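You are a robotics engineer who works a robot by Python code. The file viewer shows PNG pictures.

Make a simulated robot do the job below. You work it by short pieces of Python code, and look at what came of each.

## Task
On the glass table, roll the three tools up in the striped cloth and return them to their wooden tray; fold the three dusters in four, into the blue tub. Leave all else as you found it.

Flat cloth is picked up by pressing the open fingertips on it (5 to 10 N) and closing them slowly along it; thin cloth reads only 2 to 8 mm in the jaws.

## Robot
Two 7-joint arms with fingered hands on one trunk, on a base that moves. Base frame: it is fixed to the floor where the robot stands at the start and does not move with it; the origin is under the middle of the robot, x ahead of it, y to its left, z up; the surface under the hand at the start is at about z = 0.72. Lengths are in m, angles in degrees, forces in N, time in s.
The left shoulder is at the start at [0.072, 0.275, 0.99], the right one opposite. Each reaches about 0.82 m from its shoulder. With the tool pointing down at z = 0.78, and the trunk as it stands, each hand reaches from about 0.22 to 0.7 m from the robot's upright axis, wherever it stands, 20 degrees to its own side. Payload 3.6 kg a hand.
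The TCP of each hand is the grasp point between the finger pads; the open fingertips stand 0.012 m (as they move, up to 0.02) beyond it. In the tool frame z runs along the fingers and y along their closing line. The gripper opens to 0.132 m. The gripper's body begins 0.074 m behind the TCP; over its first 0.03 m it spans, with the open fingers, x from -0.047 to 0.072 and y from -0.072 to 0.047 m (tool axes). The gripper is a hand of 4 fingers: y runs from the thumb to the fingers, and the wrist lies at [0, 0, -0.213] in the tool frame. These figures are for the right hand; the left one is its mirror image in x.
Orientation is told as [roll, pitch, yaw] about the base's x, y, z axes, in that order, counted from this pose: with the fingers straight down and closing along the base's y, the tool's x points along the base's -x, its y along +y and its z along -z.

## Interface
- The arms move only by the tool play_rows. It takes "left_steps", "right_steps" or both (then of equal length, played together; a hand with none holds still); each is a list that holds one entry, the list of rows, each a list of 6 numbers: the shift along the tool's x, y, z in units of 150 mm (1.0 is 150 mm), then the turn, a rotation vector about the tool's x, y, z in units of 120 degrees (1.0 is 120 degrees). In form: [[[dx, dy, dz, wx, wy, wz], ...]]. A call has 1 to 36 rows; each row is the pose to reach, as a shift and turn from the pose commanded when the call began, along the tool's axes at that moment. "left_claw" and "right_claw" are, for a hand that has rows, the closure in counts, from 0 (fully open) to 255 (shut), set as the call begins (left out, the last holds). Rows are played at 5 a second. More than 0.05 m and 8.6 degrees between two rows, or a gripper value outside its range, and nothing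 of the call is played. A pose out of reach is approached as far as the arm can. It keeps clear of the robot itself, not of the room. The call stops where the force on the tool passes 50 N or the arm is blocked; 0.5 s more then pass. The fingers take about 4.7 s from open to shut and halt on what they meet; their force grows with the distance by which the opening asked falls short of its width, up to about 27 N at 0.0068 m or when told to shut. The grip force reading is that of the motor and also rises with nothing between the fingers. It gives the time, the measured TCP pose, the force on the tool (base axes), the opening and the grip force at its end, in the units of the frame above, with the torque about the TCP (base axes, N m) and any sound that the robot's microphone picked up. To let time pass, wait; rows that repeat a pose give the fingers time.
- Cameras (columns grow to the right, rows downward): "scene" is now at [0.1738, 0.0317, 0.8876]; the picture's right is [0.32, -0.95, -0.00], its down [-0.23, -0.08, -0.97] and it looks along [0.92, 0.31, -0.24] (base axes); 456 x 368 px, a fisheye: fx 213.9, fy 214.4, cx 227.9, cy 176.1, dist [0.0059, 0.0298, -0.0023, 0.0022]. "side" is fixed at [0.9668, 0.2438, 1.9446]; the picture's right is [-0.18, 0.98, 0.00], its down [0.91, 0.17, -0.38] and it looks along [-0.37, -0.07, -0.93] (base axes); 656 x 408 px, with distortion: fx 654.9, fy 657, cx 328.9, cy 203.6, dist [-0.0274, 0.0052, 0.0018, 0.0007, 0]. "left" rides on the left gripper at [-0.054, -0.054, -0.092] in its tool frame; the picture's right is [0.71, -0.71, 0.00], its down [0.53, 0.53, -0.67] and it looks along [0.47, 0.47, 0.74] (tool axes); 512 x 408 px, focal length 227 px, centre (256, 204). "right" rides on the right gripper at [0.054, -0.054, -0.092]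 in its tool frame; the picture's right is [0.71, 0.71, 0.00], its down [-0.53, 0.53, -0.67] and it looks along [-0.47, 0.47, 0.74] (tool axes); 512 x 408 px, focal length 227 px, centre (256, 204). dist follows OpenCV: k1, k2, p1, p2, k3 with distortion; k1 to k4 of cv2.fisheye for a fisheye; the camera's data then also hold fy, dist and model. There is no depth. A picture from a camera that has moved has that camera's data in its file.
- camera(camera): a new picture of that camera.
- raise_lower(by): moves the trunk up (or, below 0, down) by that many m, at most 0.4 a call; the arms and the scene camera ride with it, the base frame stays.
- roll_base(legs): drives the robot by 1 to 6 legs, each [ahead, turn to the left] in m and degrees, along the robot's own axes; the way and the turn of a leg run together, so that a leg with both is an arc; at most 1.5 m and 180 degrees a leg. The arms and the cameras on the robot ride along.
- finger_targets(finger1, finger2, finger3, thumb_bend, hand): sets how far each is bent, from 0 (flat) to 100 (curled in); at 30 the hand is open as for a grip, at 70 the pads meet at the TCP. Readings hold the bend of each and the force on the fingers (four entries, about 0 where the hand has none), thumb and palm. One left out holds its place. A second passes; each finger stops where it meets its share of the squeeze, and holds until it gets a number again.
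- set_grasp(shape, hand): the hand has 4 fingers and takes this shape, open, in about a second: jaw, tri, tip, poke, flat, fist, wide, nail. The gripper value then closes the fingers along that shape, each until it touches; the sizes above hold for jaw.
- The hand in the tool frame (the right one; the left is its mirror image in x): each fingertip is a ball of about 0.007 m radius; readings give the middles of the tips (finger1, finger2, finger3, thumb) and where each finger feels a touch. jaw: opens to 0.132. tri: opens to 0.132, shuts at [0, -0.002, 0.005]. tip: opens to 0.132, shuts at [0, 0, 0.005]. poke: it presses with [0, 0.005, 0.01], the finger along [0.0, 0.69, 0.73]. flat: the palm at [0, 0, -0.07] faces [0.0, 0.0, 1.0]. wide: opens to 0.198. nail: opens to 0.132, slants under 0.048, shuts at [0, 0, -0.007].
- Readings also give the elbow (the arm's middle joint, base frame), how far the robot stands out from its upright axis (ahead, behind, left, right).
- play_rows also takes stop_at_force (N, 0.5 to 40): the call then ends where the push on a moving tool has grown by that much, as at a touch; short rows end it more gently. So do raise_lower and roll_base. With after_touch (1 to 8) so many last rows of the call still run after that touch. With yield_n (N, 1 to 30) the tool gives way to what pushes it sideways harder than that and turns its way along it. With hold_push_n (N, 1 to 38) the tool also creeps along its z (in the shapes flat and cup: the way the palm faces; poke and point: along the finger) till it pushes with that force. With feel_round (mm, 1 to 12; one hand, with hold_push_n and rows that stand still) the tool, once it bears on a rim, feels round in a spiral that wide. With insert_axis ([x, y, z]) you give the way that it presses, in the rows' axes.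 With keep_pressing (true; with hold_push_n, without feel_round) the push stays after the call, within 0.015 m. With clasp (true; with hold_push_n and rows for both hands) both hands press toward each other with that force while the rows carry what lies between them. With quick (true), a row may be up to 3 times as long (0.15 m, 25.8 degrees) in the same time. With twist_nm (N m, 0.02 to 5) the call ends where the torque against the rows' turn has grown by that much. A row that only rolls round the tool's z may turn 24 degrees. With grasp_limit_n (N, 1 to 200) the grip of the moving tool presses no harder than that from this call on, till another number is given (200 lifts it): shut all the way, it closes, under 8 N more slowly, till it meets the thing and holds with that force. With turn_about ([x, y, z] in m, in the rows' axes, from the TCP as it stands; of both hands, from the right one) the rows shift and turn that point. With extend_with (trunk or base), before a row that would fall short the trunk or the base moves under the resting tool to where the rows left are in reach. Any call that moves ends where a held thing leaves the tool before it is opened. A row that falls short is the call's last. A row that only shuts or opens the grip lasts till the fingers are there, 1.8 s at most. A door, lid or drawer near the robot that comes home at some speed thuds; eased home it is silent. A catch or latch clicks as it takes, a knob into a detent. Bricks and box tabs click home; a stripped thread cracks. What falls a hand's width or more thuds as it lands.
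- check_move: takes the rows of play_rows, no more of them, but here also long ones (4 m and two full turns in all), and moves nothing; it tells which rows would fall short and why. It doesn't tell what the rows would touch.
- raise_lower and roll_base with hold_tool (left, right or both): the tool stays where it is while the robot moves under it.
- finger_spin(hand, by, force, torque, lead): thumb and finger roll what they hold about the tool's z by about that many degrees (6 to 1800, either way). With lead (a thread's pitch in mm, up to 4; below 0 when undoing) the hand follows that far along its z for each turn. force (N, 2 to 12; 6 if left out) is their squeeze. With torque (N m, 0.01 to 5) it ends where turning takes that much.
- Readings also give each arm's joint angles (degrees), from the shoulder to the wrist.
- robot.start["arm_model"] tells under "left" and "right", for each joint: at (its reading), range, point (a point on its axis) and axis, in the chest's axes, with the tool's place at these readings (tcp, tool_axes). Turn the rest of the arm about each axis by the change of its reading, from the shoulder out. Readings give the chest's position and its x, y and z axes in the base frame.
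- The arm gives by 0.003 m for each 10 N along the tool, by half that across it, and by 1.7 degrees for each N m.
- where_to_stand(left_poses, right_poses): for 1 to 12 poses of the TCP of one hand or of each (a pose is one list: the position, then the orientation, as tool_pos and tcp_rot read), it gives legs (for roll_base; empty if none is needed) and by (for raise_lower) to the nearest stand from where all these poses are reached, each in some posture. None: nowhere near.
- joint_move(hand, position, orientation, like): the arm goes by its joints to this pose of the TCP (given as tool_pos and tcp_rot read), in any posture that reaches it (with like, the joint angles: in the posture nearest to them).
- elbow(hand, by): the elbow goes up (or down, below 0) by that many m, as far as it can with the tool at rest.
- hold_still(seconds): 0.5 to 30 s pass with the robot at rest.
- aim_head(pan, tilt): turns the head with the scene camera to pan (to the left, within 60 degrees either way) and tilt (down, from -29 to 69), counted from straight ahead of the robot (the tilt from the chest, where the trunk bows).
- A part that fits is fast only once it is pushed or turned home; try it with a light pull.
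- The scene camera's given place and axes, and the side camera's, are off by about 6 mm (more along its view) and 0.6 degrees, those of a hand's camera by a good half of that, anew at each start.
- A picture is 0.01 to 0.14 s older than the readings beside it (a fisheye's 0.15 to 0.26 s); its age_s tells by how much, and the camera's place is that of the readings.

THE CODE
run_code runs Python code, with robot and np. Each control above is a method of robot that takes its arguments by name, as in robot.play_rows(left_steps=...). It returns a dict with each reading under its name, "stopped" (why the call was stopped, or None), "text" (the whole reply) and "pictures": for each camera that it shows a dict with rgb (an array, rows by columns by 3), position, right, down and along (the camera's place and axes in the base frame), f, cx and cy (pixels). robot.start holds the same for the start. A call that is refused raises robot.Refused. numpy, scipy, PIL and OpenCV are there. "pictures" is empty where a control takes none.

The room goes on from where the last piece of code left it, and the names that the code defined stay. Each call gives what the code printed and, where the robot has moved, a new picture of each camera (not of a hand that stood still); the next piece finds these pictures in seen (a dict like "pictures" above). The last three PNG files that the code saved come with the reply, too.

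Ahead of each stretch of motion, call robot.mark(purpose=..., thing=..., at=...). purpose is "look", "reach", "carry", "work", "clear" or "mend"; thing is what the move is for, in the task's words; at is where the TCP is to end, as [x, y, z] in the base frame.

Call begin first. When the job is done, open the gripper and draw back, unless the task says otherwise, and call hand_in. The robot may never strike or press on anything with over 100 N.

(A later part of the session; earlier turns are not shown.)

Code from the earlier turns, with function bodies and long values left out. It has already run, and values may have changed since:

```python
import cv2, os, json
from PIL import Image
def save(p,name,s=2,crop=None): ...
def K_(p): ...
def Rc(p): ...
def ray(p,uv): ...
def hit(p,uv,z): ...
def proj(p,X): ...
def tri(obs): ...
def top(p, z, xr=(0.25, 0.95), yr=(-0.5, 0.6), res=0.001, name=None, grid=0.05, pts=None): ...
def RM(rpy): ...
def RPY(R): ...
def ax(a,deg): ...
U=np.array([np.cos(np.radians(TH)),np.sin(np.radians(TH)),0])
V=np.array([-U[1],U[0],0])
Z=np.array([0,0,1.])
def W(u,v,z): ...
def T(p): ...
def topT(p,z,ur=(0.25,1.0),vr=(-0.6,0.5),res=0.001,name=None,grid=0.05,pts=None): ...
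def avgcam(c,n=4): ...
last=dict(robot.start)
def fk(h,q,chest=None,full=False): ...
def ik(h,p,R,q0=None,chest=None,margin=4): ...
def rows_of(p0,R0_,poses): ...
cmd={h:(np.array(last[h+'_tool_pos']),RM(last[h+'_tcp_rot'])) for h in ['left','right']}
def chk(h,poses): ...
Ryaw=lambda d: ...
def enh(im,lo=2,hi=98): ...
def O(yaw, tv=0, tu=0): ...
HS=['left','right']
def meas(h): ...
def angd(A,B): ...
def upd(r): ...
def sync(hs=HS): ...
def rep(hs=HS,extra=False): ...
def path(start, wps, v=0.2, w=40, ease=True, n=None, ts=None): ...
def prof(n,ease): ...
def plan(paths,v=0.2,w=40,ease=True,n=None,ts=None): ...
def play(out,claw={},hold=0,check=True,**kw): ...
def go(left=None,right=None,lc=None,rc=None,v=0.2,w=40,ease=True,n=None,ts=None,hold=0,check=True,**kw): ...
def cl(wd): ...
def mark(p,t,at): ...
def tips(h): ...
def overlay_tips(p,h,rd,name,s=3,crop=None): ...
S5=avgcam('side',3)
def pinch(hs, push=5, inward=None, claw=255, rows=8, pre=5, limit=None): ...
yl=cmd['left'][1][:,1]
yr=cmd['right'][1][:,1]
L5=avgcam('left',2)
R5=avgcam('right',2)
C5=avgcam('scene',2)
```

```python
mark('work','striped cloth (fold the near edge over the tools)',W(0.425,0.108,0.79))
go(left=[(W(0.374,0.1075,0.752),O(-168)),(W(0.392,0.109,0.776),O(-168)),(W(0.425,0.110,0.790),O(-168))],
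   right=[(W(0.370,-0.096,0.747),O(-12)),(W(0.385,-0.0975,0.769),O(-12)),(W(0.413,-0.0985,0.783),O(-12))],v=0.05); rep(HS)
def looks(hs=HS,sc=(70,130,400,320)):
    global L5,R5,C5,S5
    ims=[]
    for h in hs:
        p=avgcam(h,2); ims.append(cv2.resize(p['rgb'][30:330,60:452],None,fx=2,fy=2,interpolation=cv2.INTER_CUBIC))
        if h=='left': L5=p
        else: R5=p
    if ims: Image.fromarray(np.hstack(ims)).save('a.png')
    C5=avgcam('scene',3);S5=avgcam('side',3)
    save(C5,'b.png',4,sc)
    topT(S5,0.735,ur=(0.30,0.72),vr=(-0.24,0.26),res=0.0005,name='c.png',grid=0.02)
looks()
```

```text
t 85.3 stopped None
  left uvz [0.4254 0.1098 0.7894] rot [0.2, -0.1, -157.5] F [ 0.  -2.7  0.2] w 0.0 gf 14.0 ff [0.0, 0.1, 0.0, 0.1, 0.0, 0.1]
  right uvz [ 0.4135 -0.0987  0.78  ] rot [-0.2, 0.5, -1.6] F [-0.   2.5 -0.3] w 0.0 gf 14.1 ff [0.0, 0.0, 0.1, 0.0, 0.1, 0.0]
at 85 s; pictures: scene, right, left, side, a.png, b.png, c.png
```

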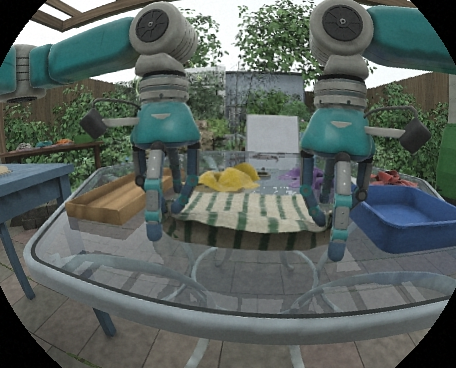

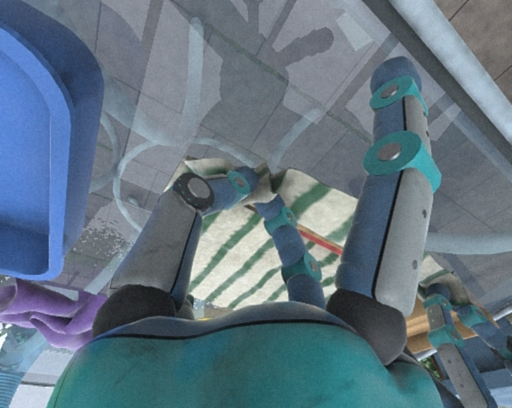

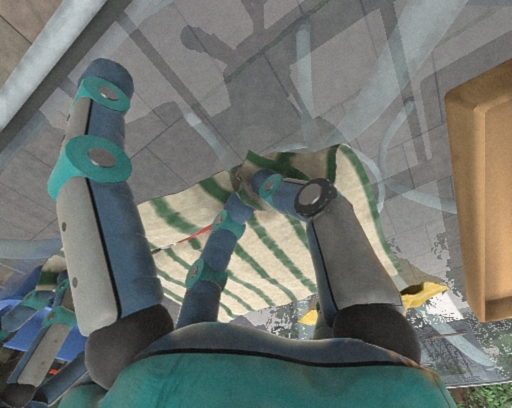

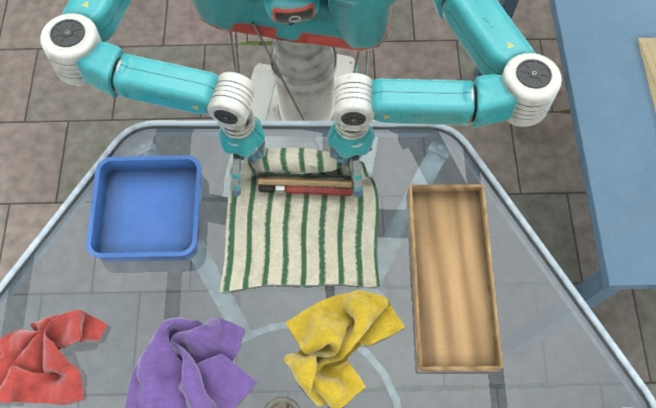

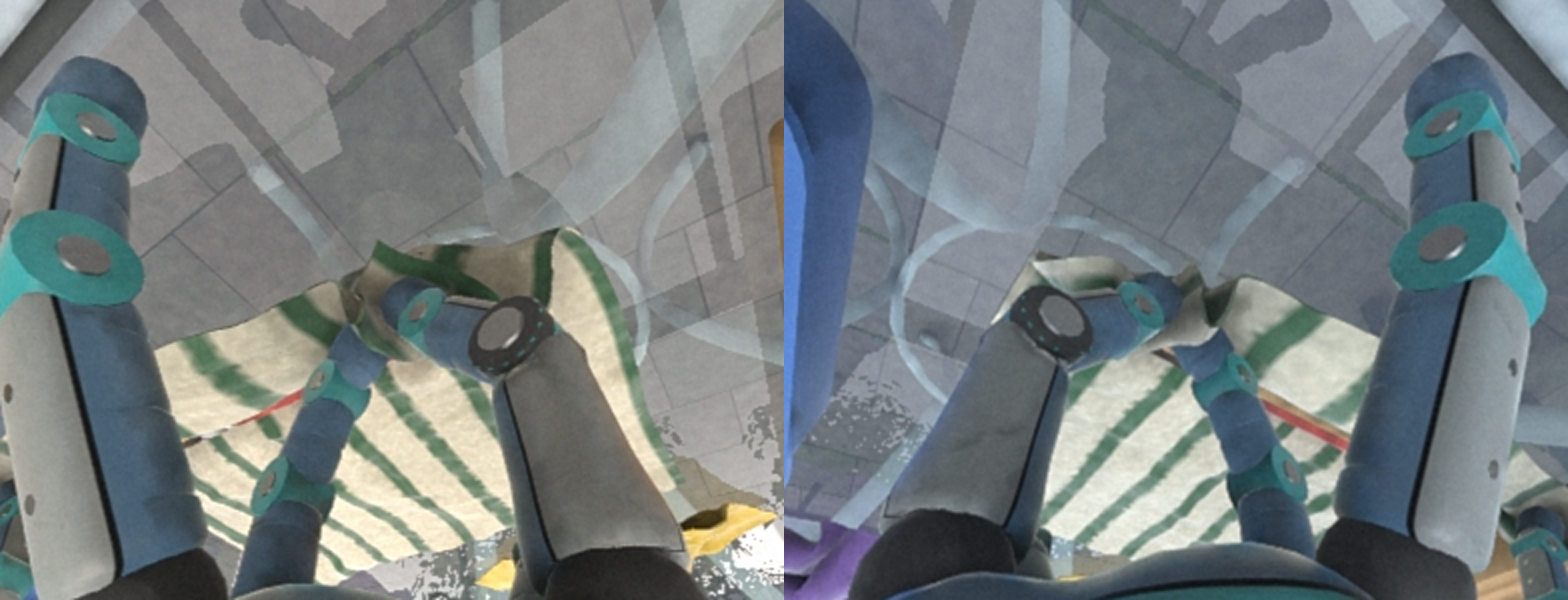

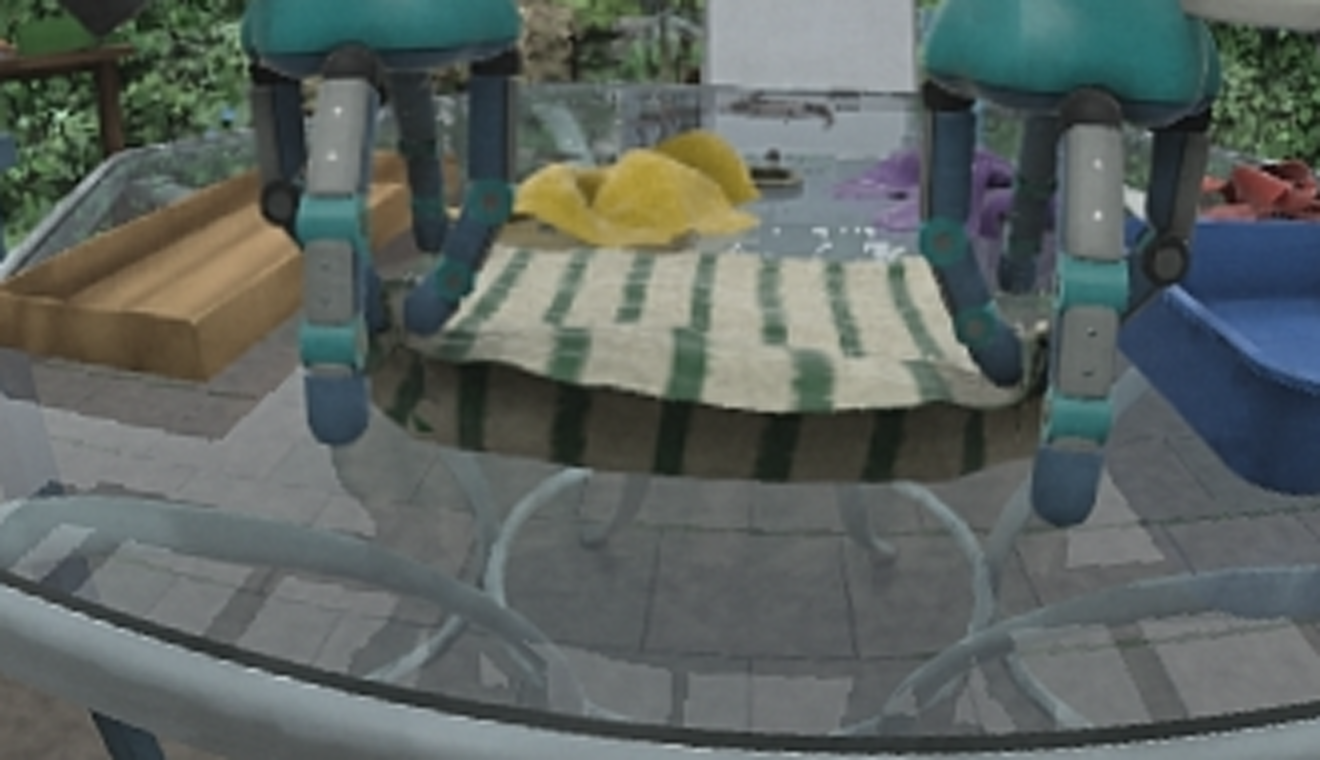

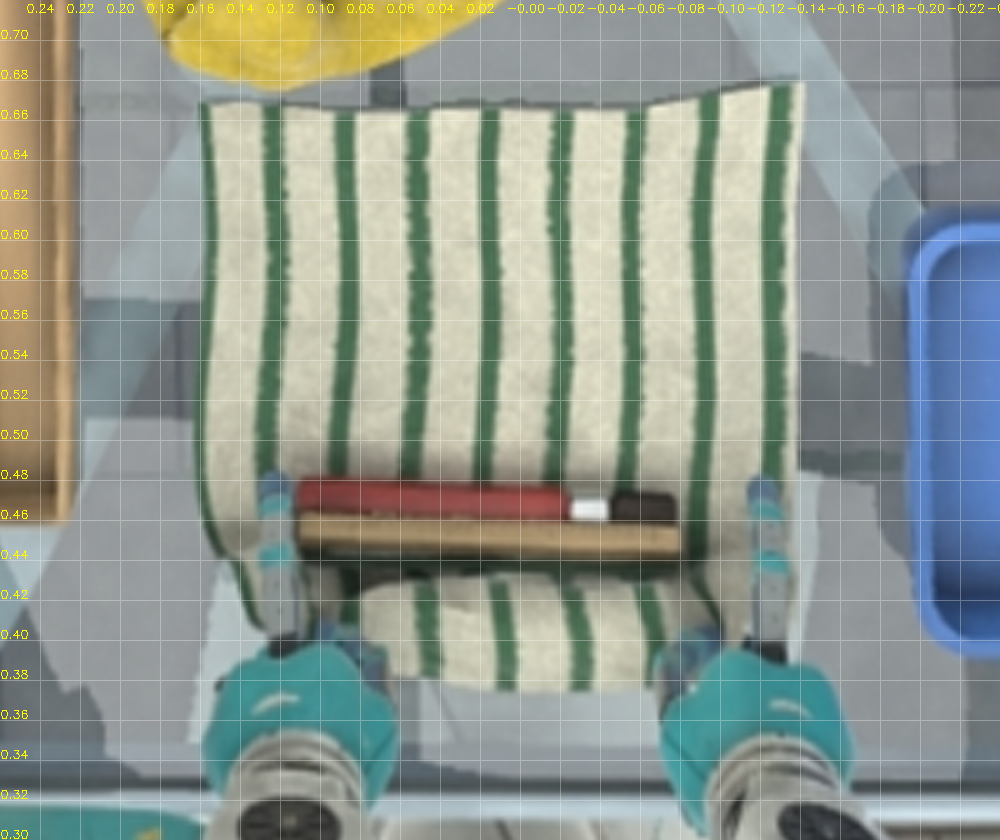

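```python
mark('work','striped cloth (fold the near edge over the tools)',W(0.455,0.109,0.805))
go(left=[(W(0.440,0.109,0.800),O(-168,10)),(W(0.458,0.109,0.803),O(-168,25))],
   right=[(W(0.430,-0.098,0.797),O(-12,10)),(W(0.449,-0.098,0.801),O(-12,25))],v=0.03,w=20); rep(HS)
looks()
```

```text
t 87.4 stopped None
  left uvz [0.4573 0.109  0.8012] rot [-5.6, -24.4, -156.4] F [ 0.  -1.6  0.4] w 0.0 gf 14.2 ff [0.0, 0.0, 0.0, 0.0, 0.0, 0.0]
  right uvz [ 0.449  -0.0979  0.7978] rot [-5.9, 24.8, -3.0] F [-0.1  1.6 -0.2] w 0.0 gf 13.8 ff [0.0, 0.1, 0.1, 0.0, 0.1, 0.0]
at 87 s; pictures: scene, right, left, side, a.png, b.png, c.png
```

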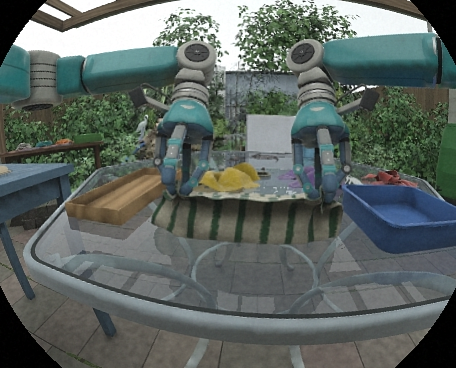

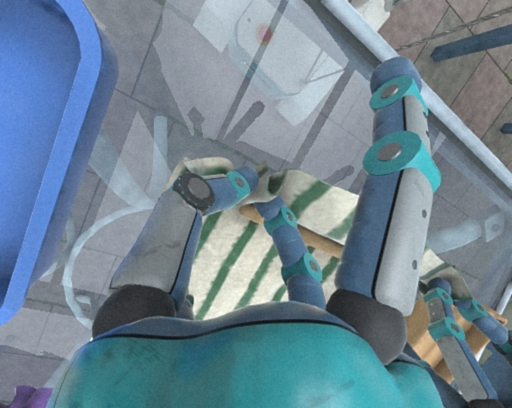

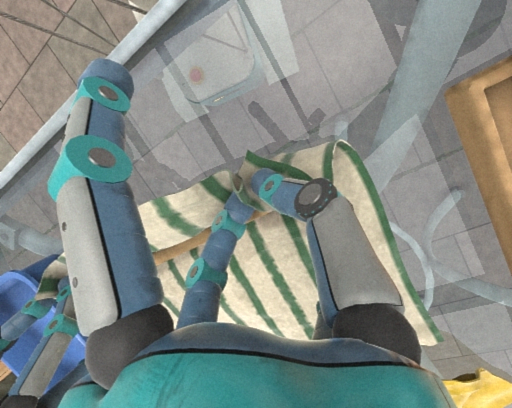

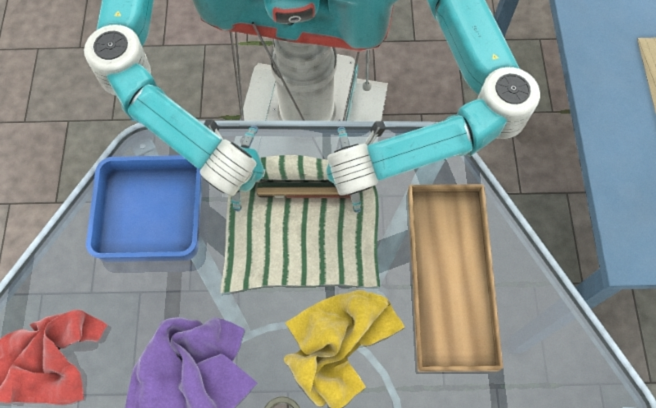

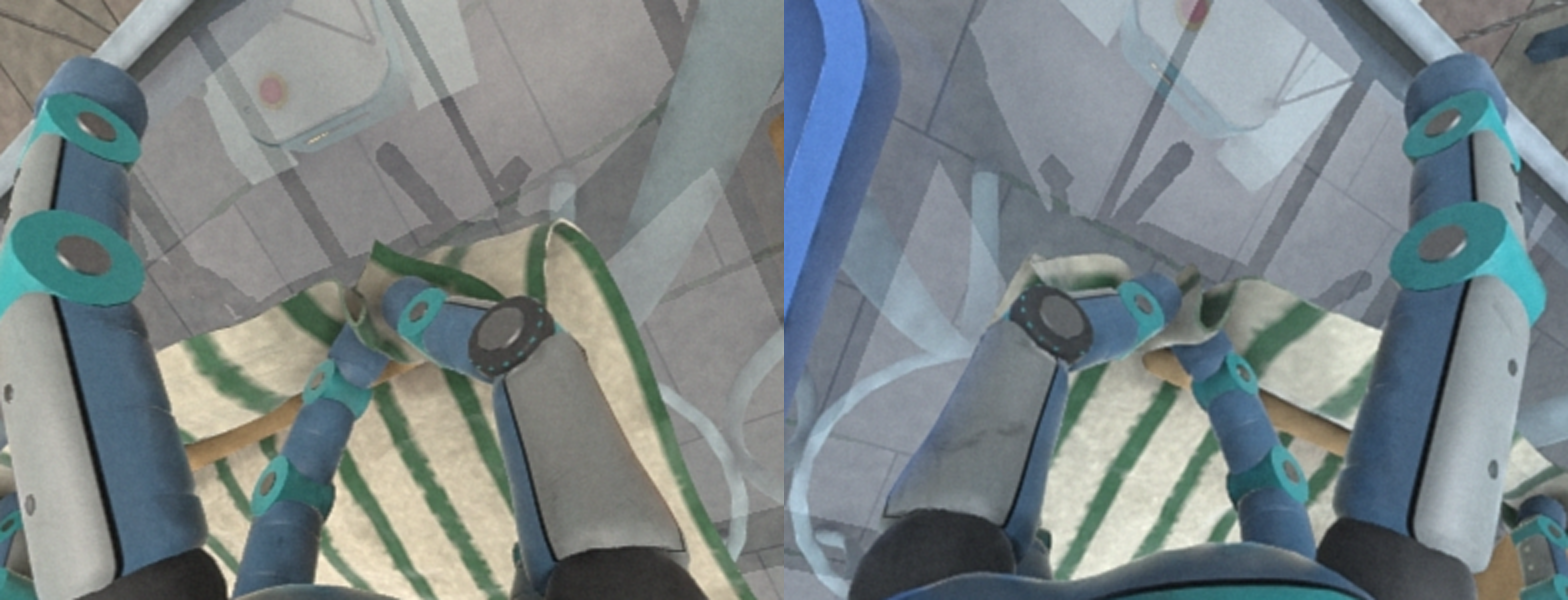

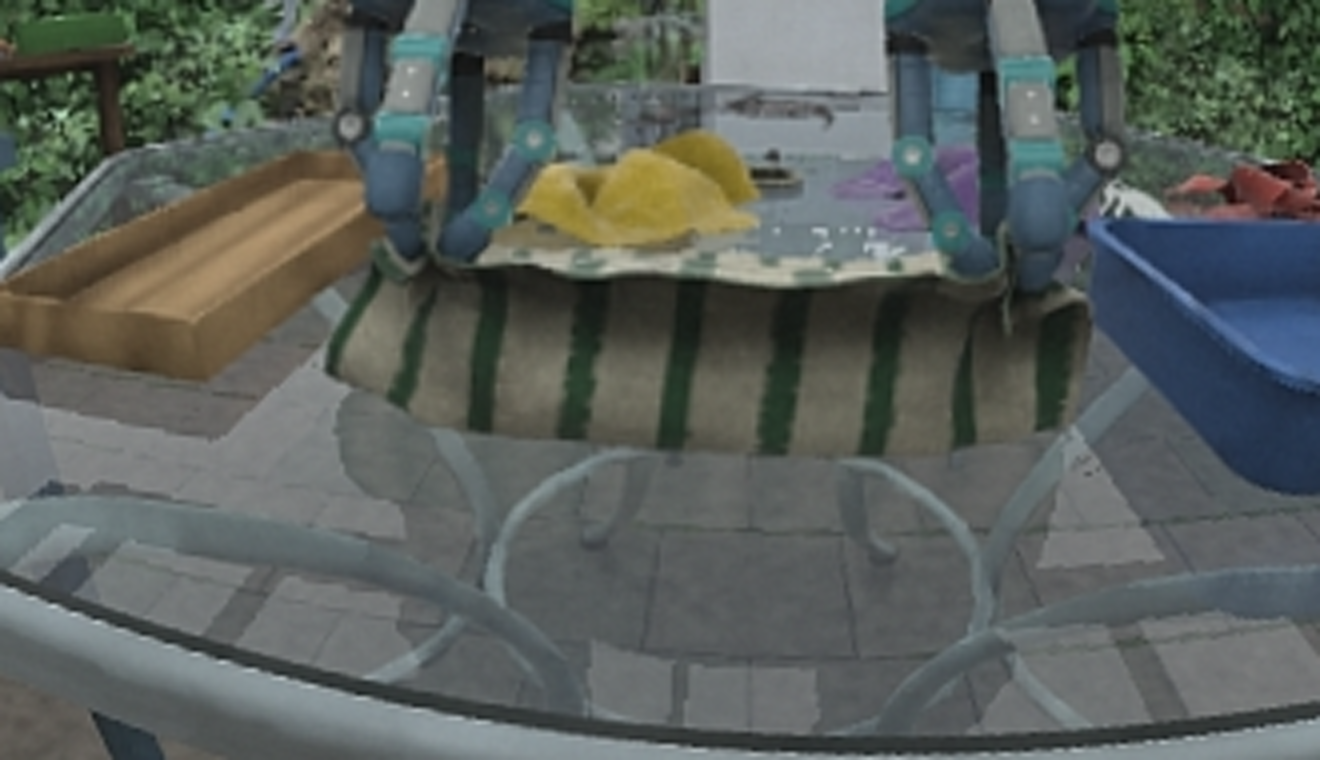

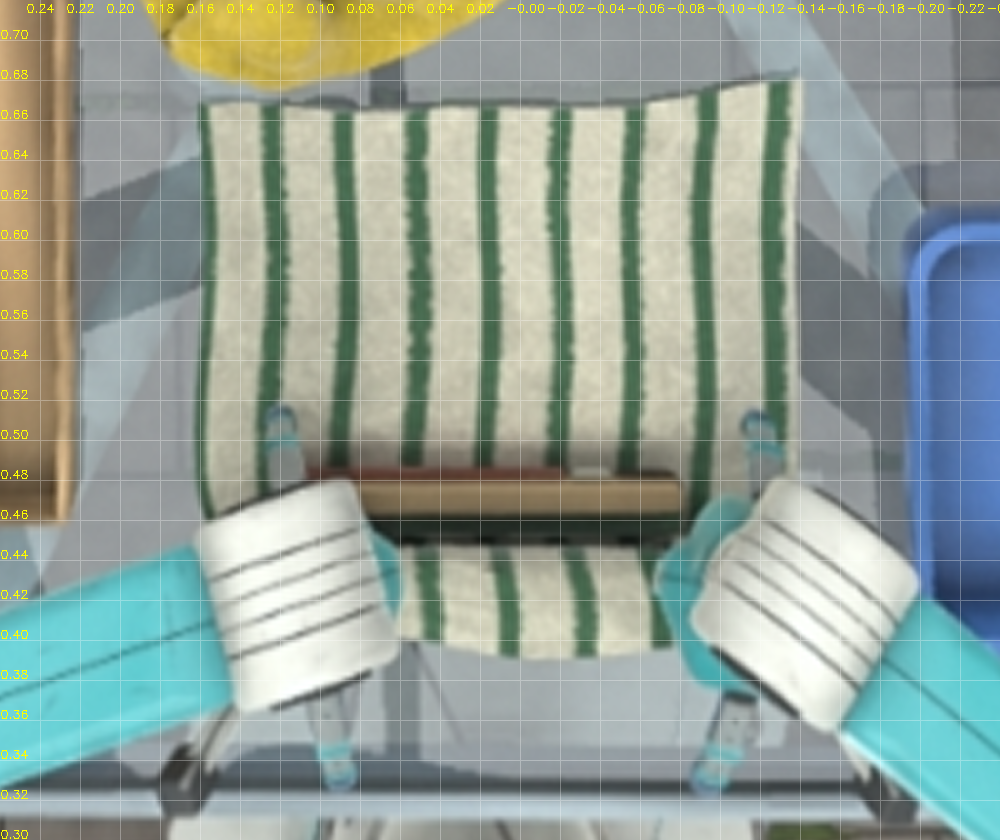

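```python
mark('work','striped cloth (fold the near edge over the tools)',W(0.512,0.109,0.762))
go(left=[(W(0.488,0.109,0.790),O(-168,28)),(W(0.505,0.109,0.774),O(-168,26)),(W(0.513,0.109,0.763),O(-168,20))],
   right=[(W(0.479,-0.098,0.788),O(-12,28)),(W(0.496,-0.098,0.772),O(-12,26)),(W(0.504,-0.098,0.761),O(-12,20))],v=0.04,w=20); rep(HS); print(tips('left'),tips('right'))
looks()
```

```text
t 89.7 stopped None
  left uvz [0.5132 0.1088 0.7611] rot [-4.4, -19.7, -157.0] F [ 0.2 -1.4  0.4] w 0.0 gf 14.2 ff [0.0, 0.0, 0.1, 0.1, 0.1, 0.1]
  right uvz [ 0.5038 -0.098   0.7571] rot [-4.5, 20.0, -2.4] F [ 0.   1.1 -0.5] w 0.0 gf 13.7 ff [0.1, 0.0, 0.1, 0.0, 0.0, 0.0]
[[0.44196825 0.0938198  0.78211478]
 [0.51308891 0.10248699 0.75430503]
 [0.58041601 0.12454645 0.7329176 ]
 [0.5099391  0.11476581 0.75676051]] [[ 0.43192622 -0.08226231  0.7795484 ]
 [ 0.50326587 -0.09142667  0.75141945]
 [ 0.57238177 -0.11427526  0.72712409]
 [ 0.50133864 -0.10373566  0.75257895]]
at 90 s; pictures: scene, right, left, side, a.png, b.png, c.png
```

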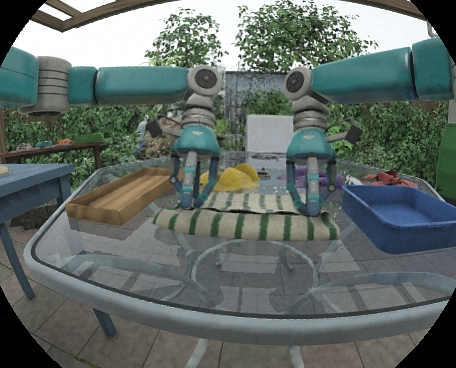

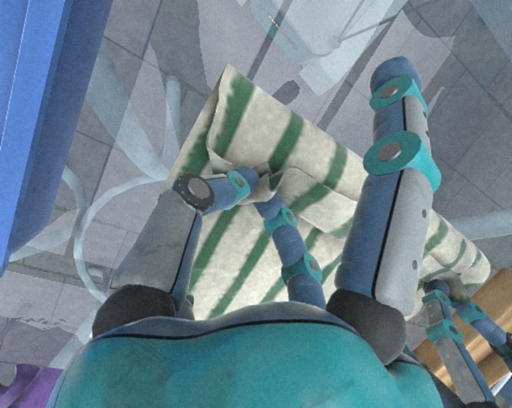

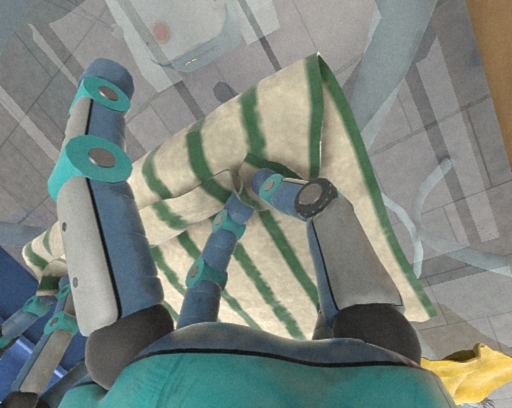

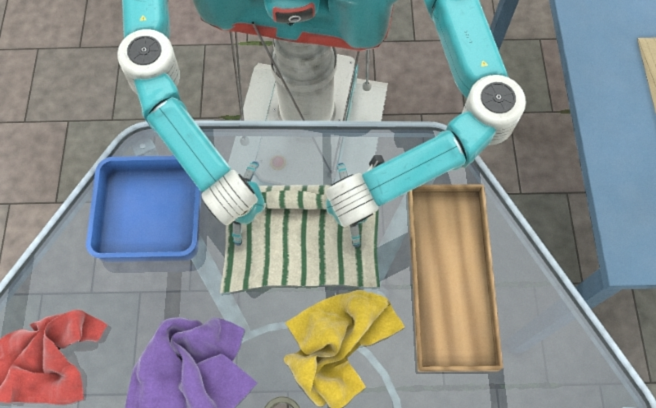

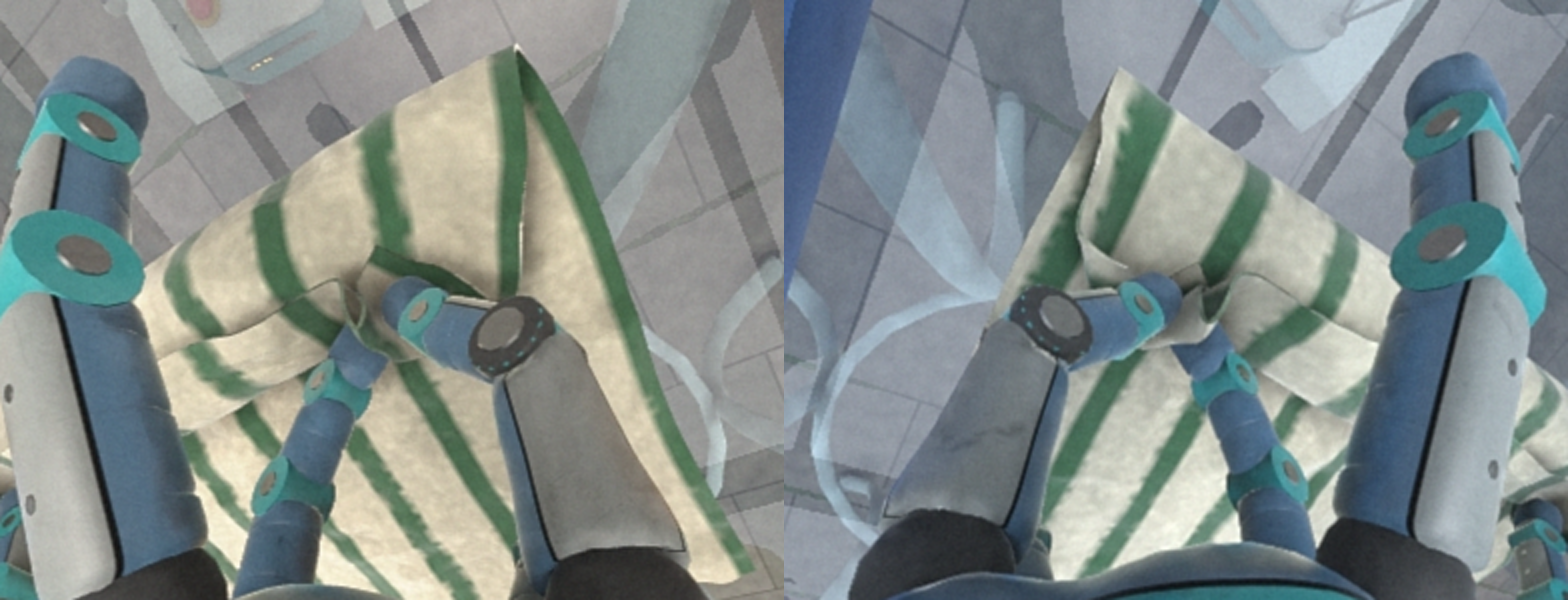

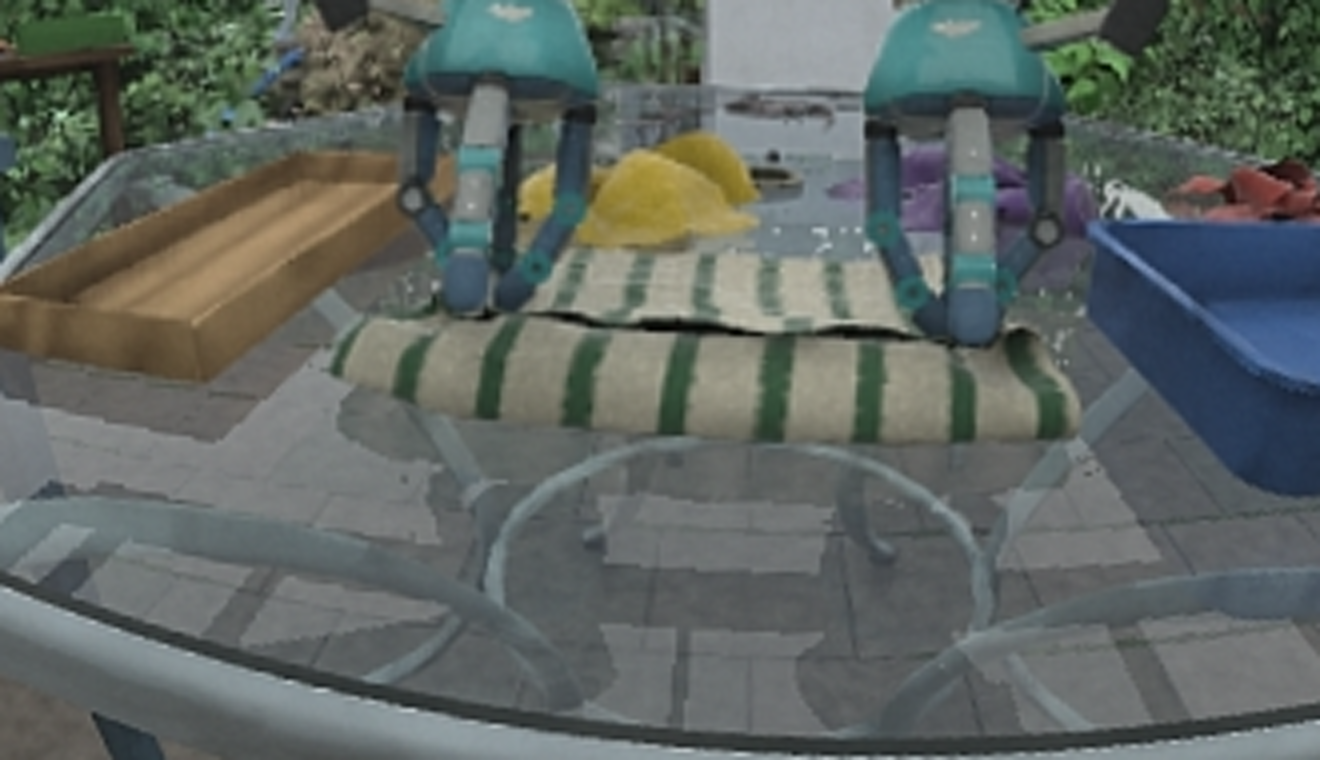

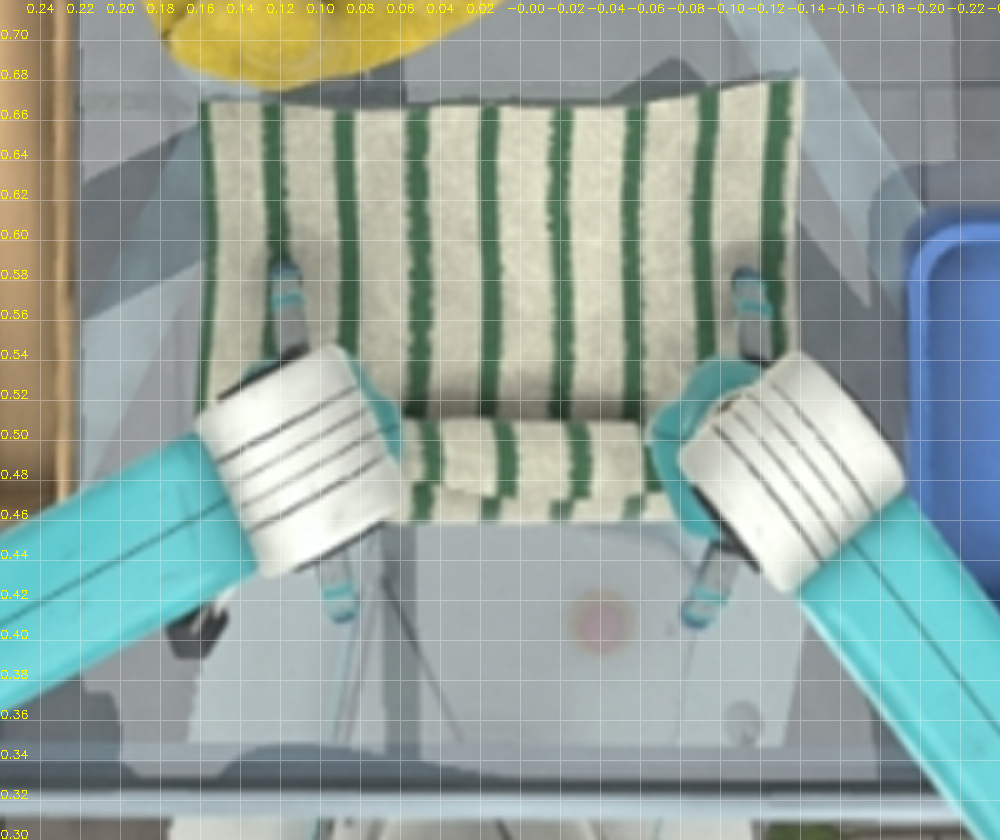

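```python
mark('clear','striped cloth (near edge)',W(0.525,0.13,0.80))
go(left=[(W(0.518,0.110,0.763),O(-168,20)),(W(0.526,0.120,0.766),O(-168,20)),(W(0.532,0.128,0.785),O(-168,18)),(W(0.52,0.125,0.815),O(-165,8))],
   right=[(W(0.509,-0.099,0.761),O(-12,20)),(W(0.517,-0.109,0.764),O(-12,20)),(W(0.523,-0.115,0.783),O(-12,18)),(W(0.50,-0.135,0.82),O(-12,5))],lc=cl(0.035),rc=cl(0.035),ts=[0.5,0.6,0.5,0.7]); rep(HS)
looks()
```

```text
t 93.4 stopped None
  left uvz [0.5207 0.1251 0.8135] rot [-2.2, -7.9, -154.6] F [0.  0.1 0.3] w 0.0343 gf 0.0 ff [0.1, 0.0, 0.0, 0.0, 0.0, 0.0]
  right uvz [ 0.5005 -0.1353  0.8164] rot [-1.2, 5.1, -1.6] F [ 0.3  0.  -0.2] w 0.0359 gf 0.0 ff [0.0, 0.1, 0.1, 0.0, 0.0, 0.0]
at 93 s; pictures: scene, right, left, side, a.png, b.png, c.png
```

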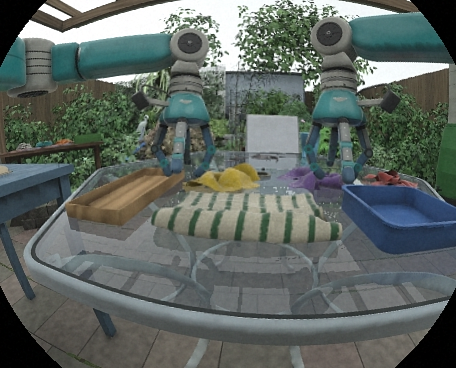

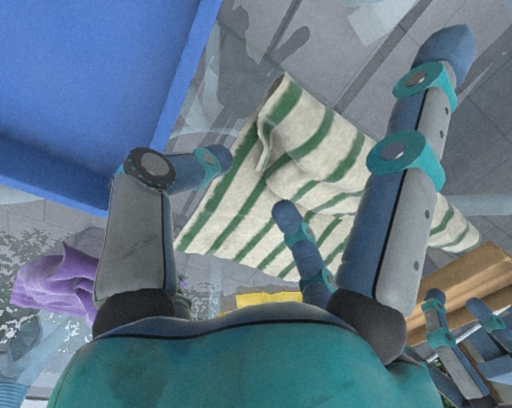

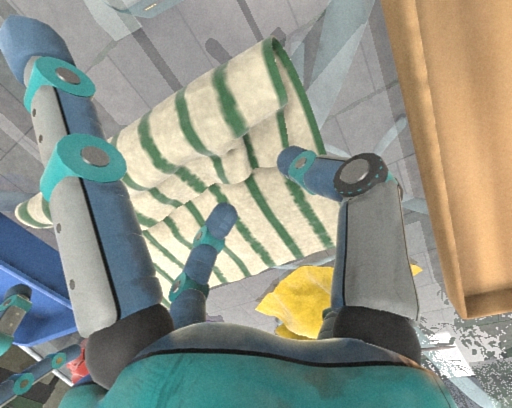

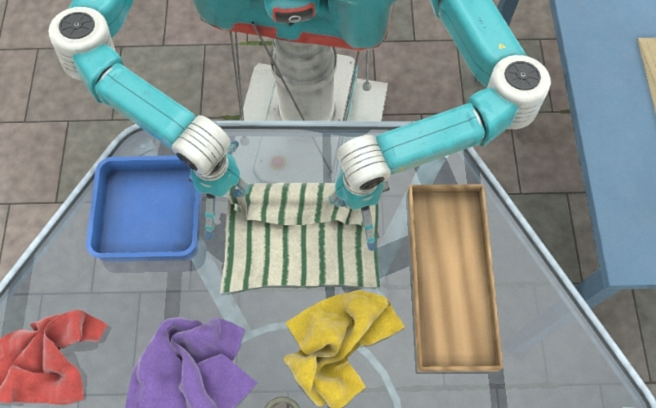

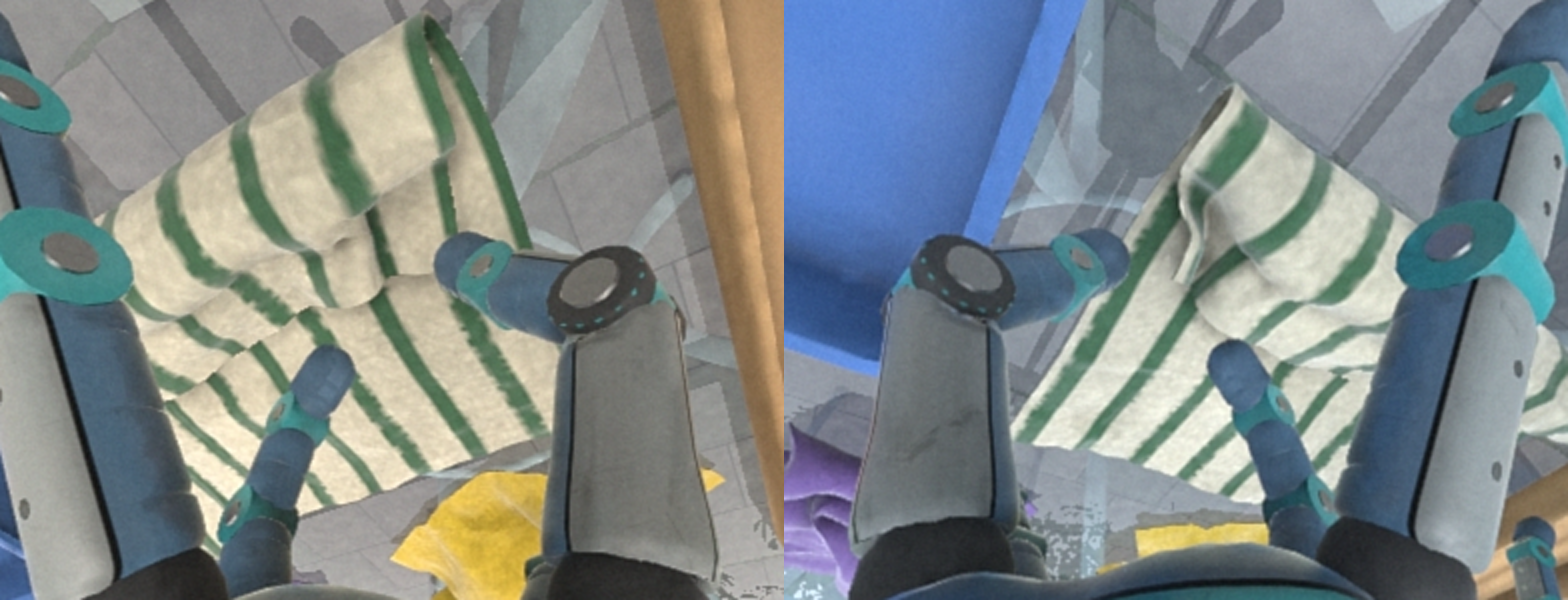

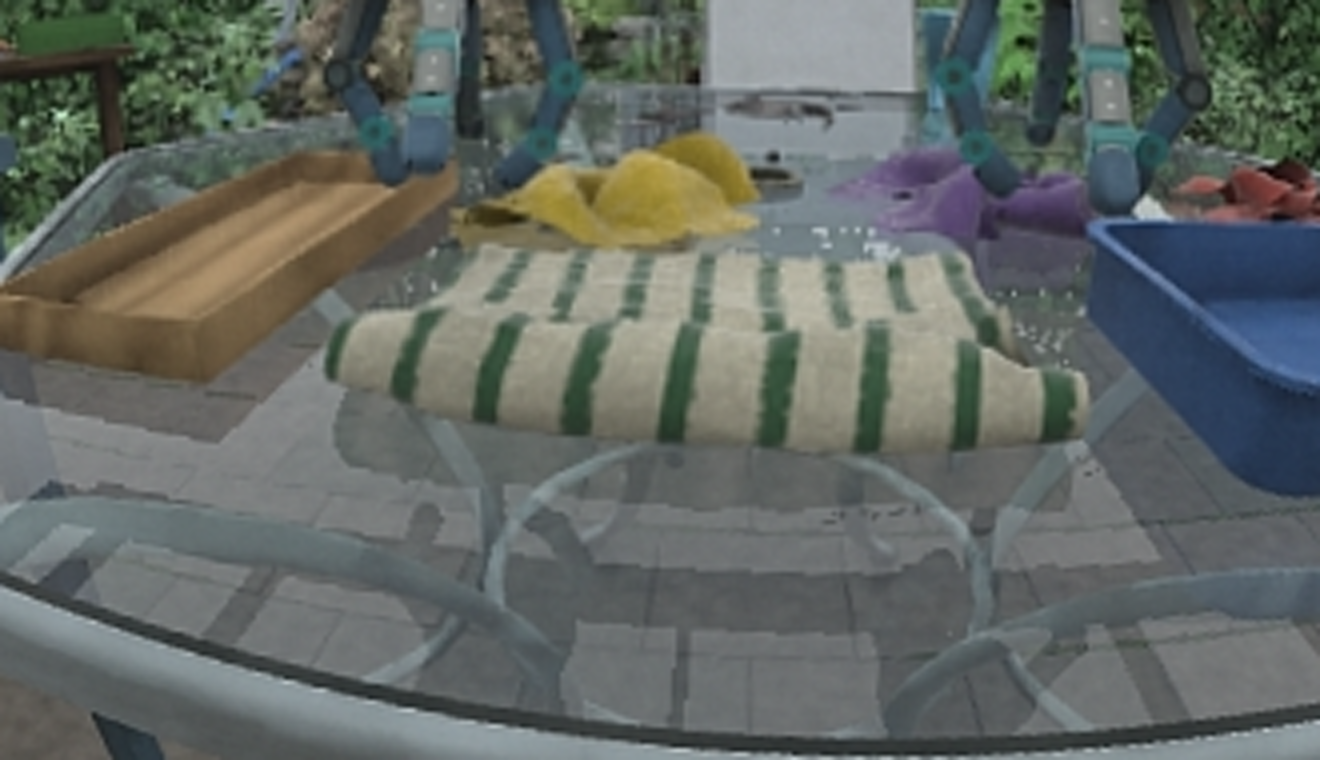

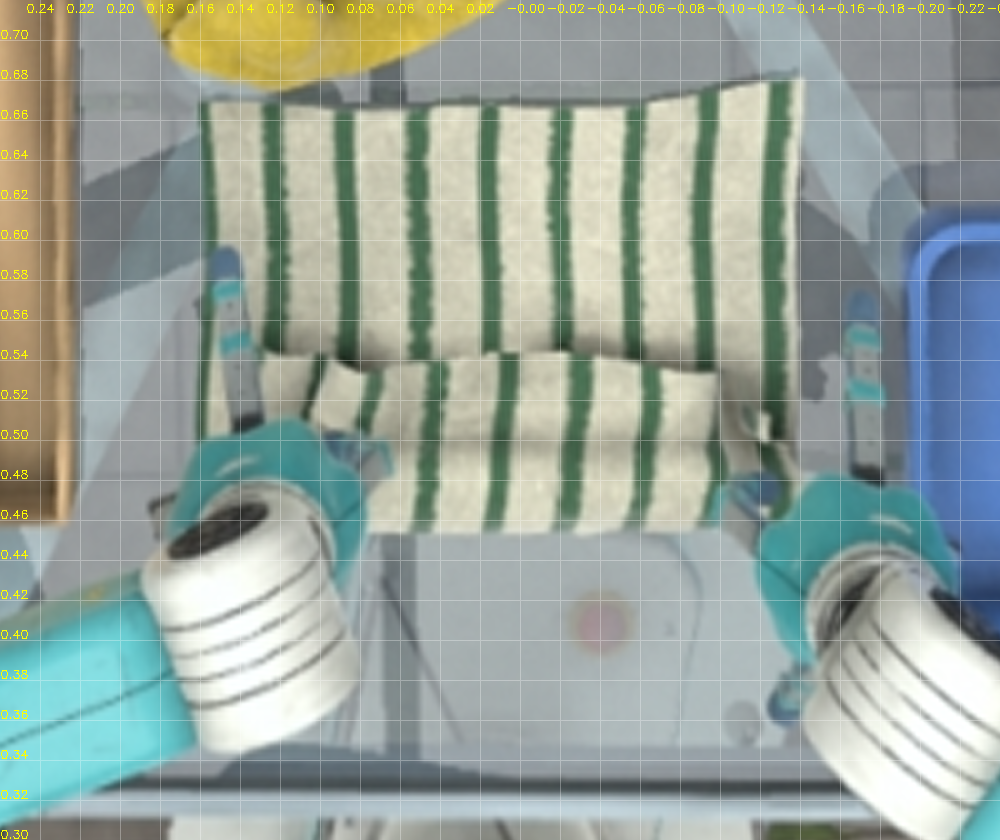

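```python
def vplane(p,v0,ur=(0.42,0.58),zr=(0.71,0.78),res=0.0002,grid=0.01):
    us=np.arange(ur[0],ur[1],res); zs=np.arange(zr[1],zr[0],-res)
    ZZ,UU=np.meshgrid(zs,us,indexing='ij')
    X=UU.ravel()[:,None]*U+v0*V+ZZ.ravel()[:,None]*Z
    uv=np.nan_to_num(proj(p,X),nan=-10).astype(np.float32).reshape(UU.shape+(2,))
    im=np.ascontiguousarray(cv2.remap(p['rgb'],uv[...,0],uv[...,1],cv2.INTER_CUBIC)); ov=im.copy()
    for u in np.arange(np.ceil(ur[0]/grid)*grid,ur[1],grid):
        c=int(round((u-ur[0])/res)); cv2.line(ov,(c,0),(c,im.shape[0]),(255,0,0),1)
    for z in np.arange(np.ceil(zr[0]/grid)*grid,zr[1],grid):
        r=int(round((zr[1]-z)/res)); cv2.line(ov,(0,r),(im.shape[1],r),(255,0,0),1)
    im=cv2.addWeighted(im,0.7,ov,0.3,0)
    for u in np.arange(np.ceil(ur[0]/grid)*grid,ur[1],grid): cv2.putText(im,'%.2f'%u,(int((u-ur[0])/res)-14,12),0,0.4,(255,0,0),1)
    for z in np.arange(np.ceil(zr[0]/grid)*grid,zr[1],grid): cv2.putText(im,'%.2f'%z,(0,int((zr[1]-z)/res)),0,0.4,(255,0,0),1)
    return im
print(T(L5['position']),T(R5['position']))
Image.fromarray(np.vstack([vplane(L5,0.085),vplane(L5,0.049),vplane(L5,0.013)])).save('a.png')
Image.fromarray(np.vstack([vplane(R5,-0.098),vplane(R5,-0.063),vplane(R5,-0.028)])).save('b.png')
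save(S5,'c.png',6,(210,165,400,260))
```

```text
[0.46909582 0.16391206 0.9143    ] [ 0.4440492  -0.17696668  0.914     ]
at 93 s; pictures: a.png, b.png, c.png
```

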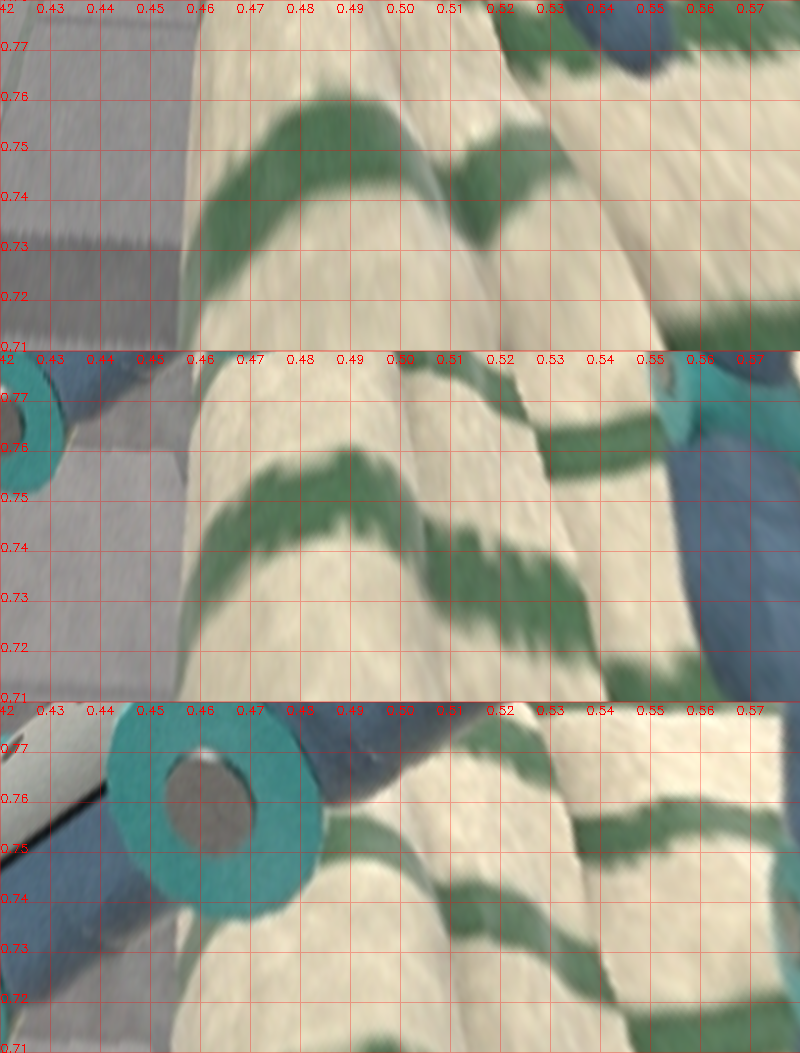

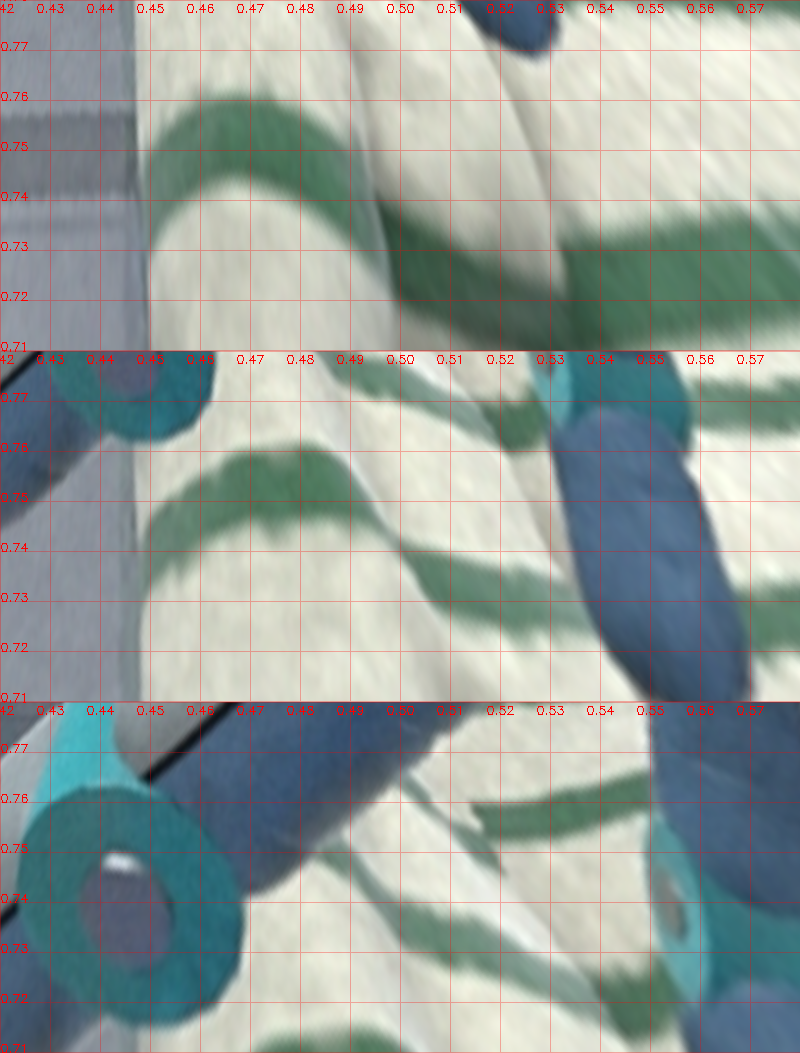

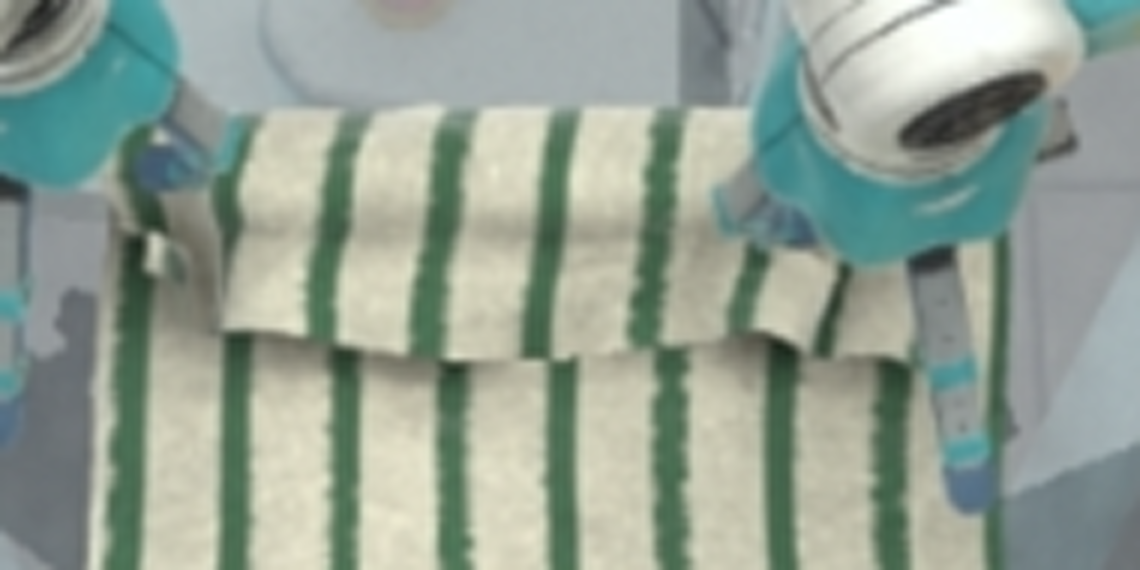

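```python
mark('reach','striped cloth (far corners)',W(0.655,0.128,0.735))
go(left=[(W(0.52,0.08,0.825),O(-172))],right=[(W(0.50,-0.16,0.825),O(-18))],v=0.1) if False else None
r=upd(robot.roll_base(legs=[[0.105,10.6]])); sync(); rep(HS); print(last['robot x, y, heading'],last['chest position'],last['stands out'])
S5=avgcam('side',3); topT(S5,0.722,ur=(0.15,0.90),vr=(-0.6,0.45),res=0.0008,name='c.png',grid=0.05)
```

```text
t 95.0 stopped None
  left uvz [0.5929 0.2022 0.8133] rot [-2.2, -7.9, -144.0] F [0.2 0.1 0.4] w 0.0343 gf 0.1 ff [0.0, 0.1, 0.1, 0.0, 0.0, 0.0]
  right uvz [ 0.6218 -0.0576  0.8163] rot [-1.2, 5.2, 9.0] F [-0.2  0.3 -0.4] w 0.0359 gf 0.0 ff [0.1, 0.0, 0.0, 0.1, 0.0, 0.0]
[0.1057, 0.0028, 10.4] [0.1354, 0.0084, 0.9718] [0.62, 0.25, 0.51, 0.36]
at 95 s; pictures: scene, right, left, side, c.png
```

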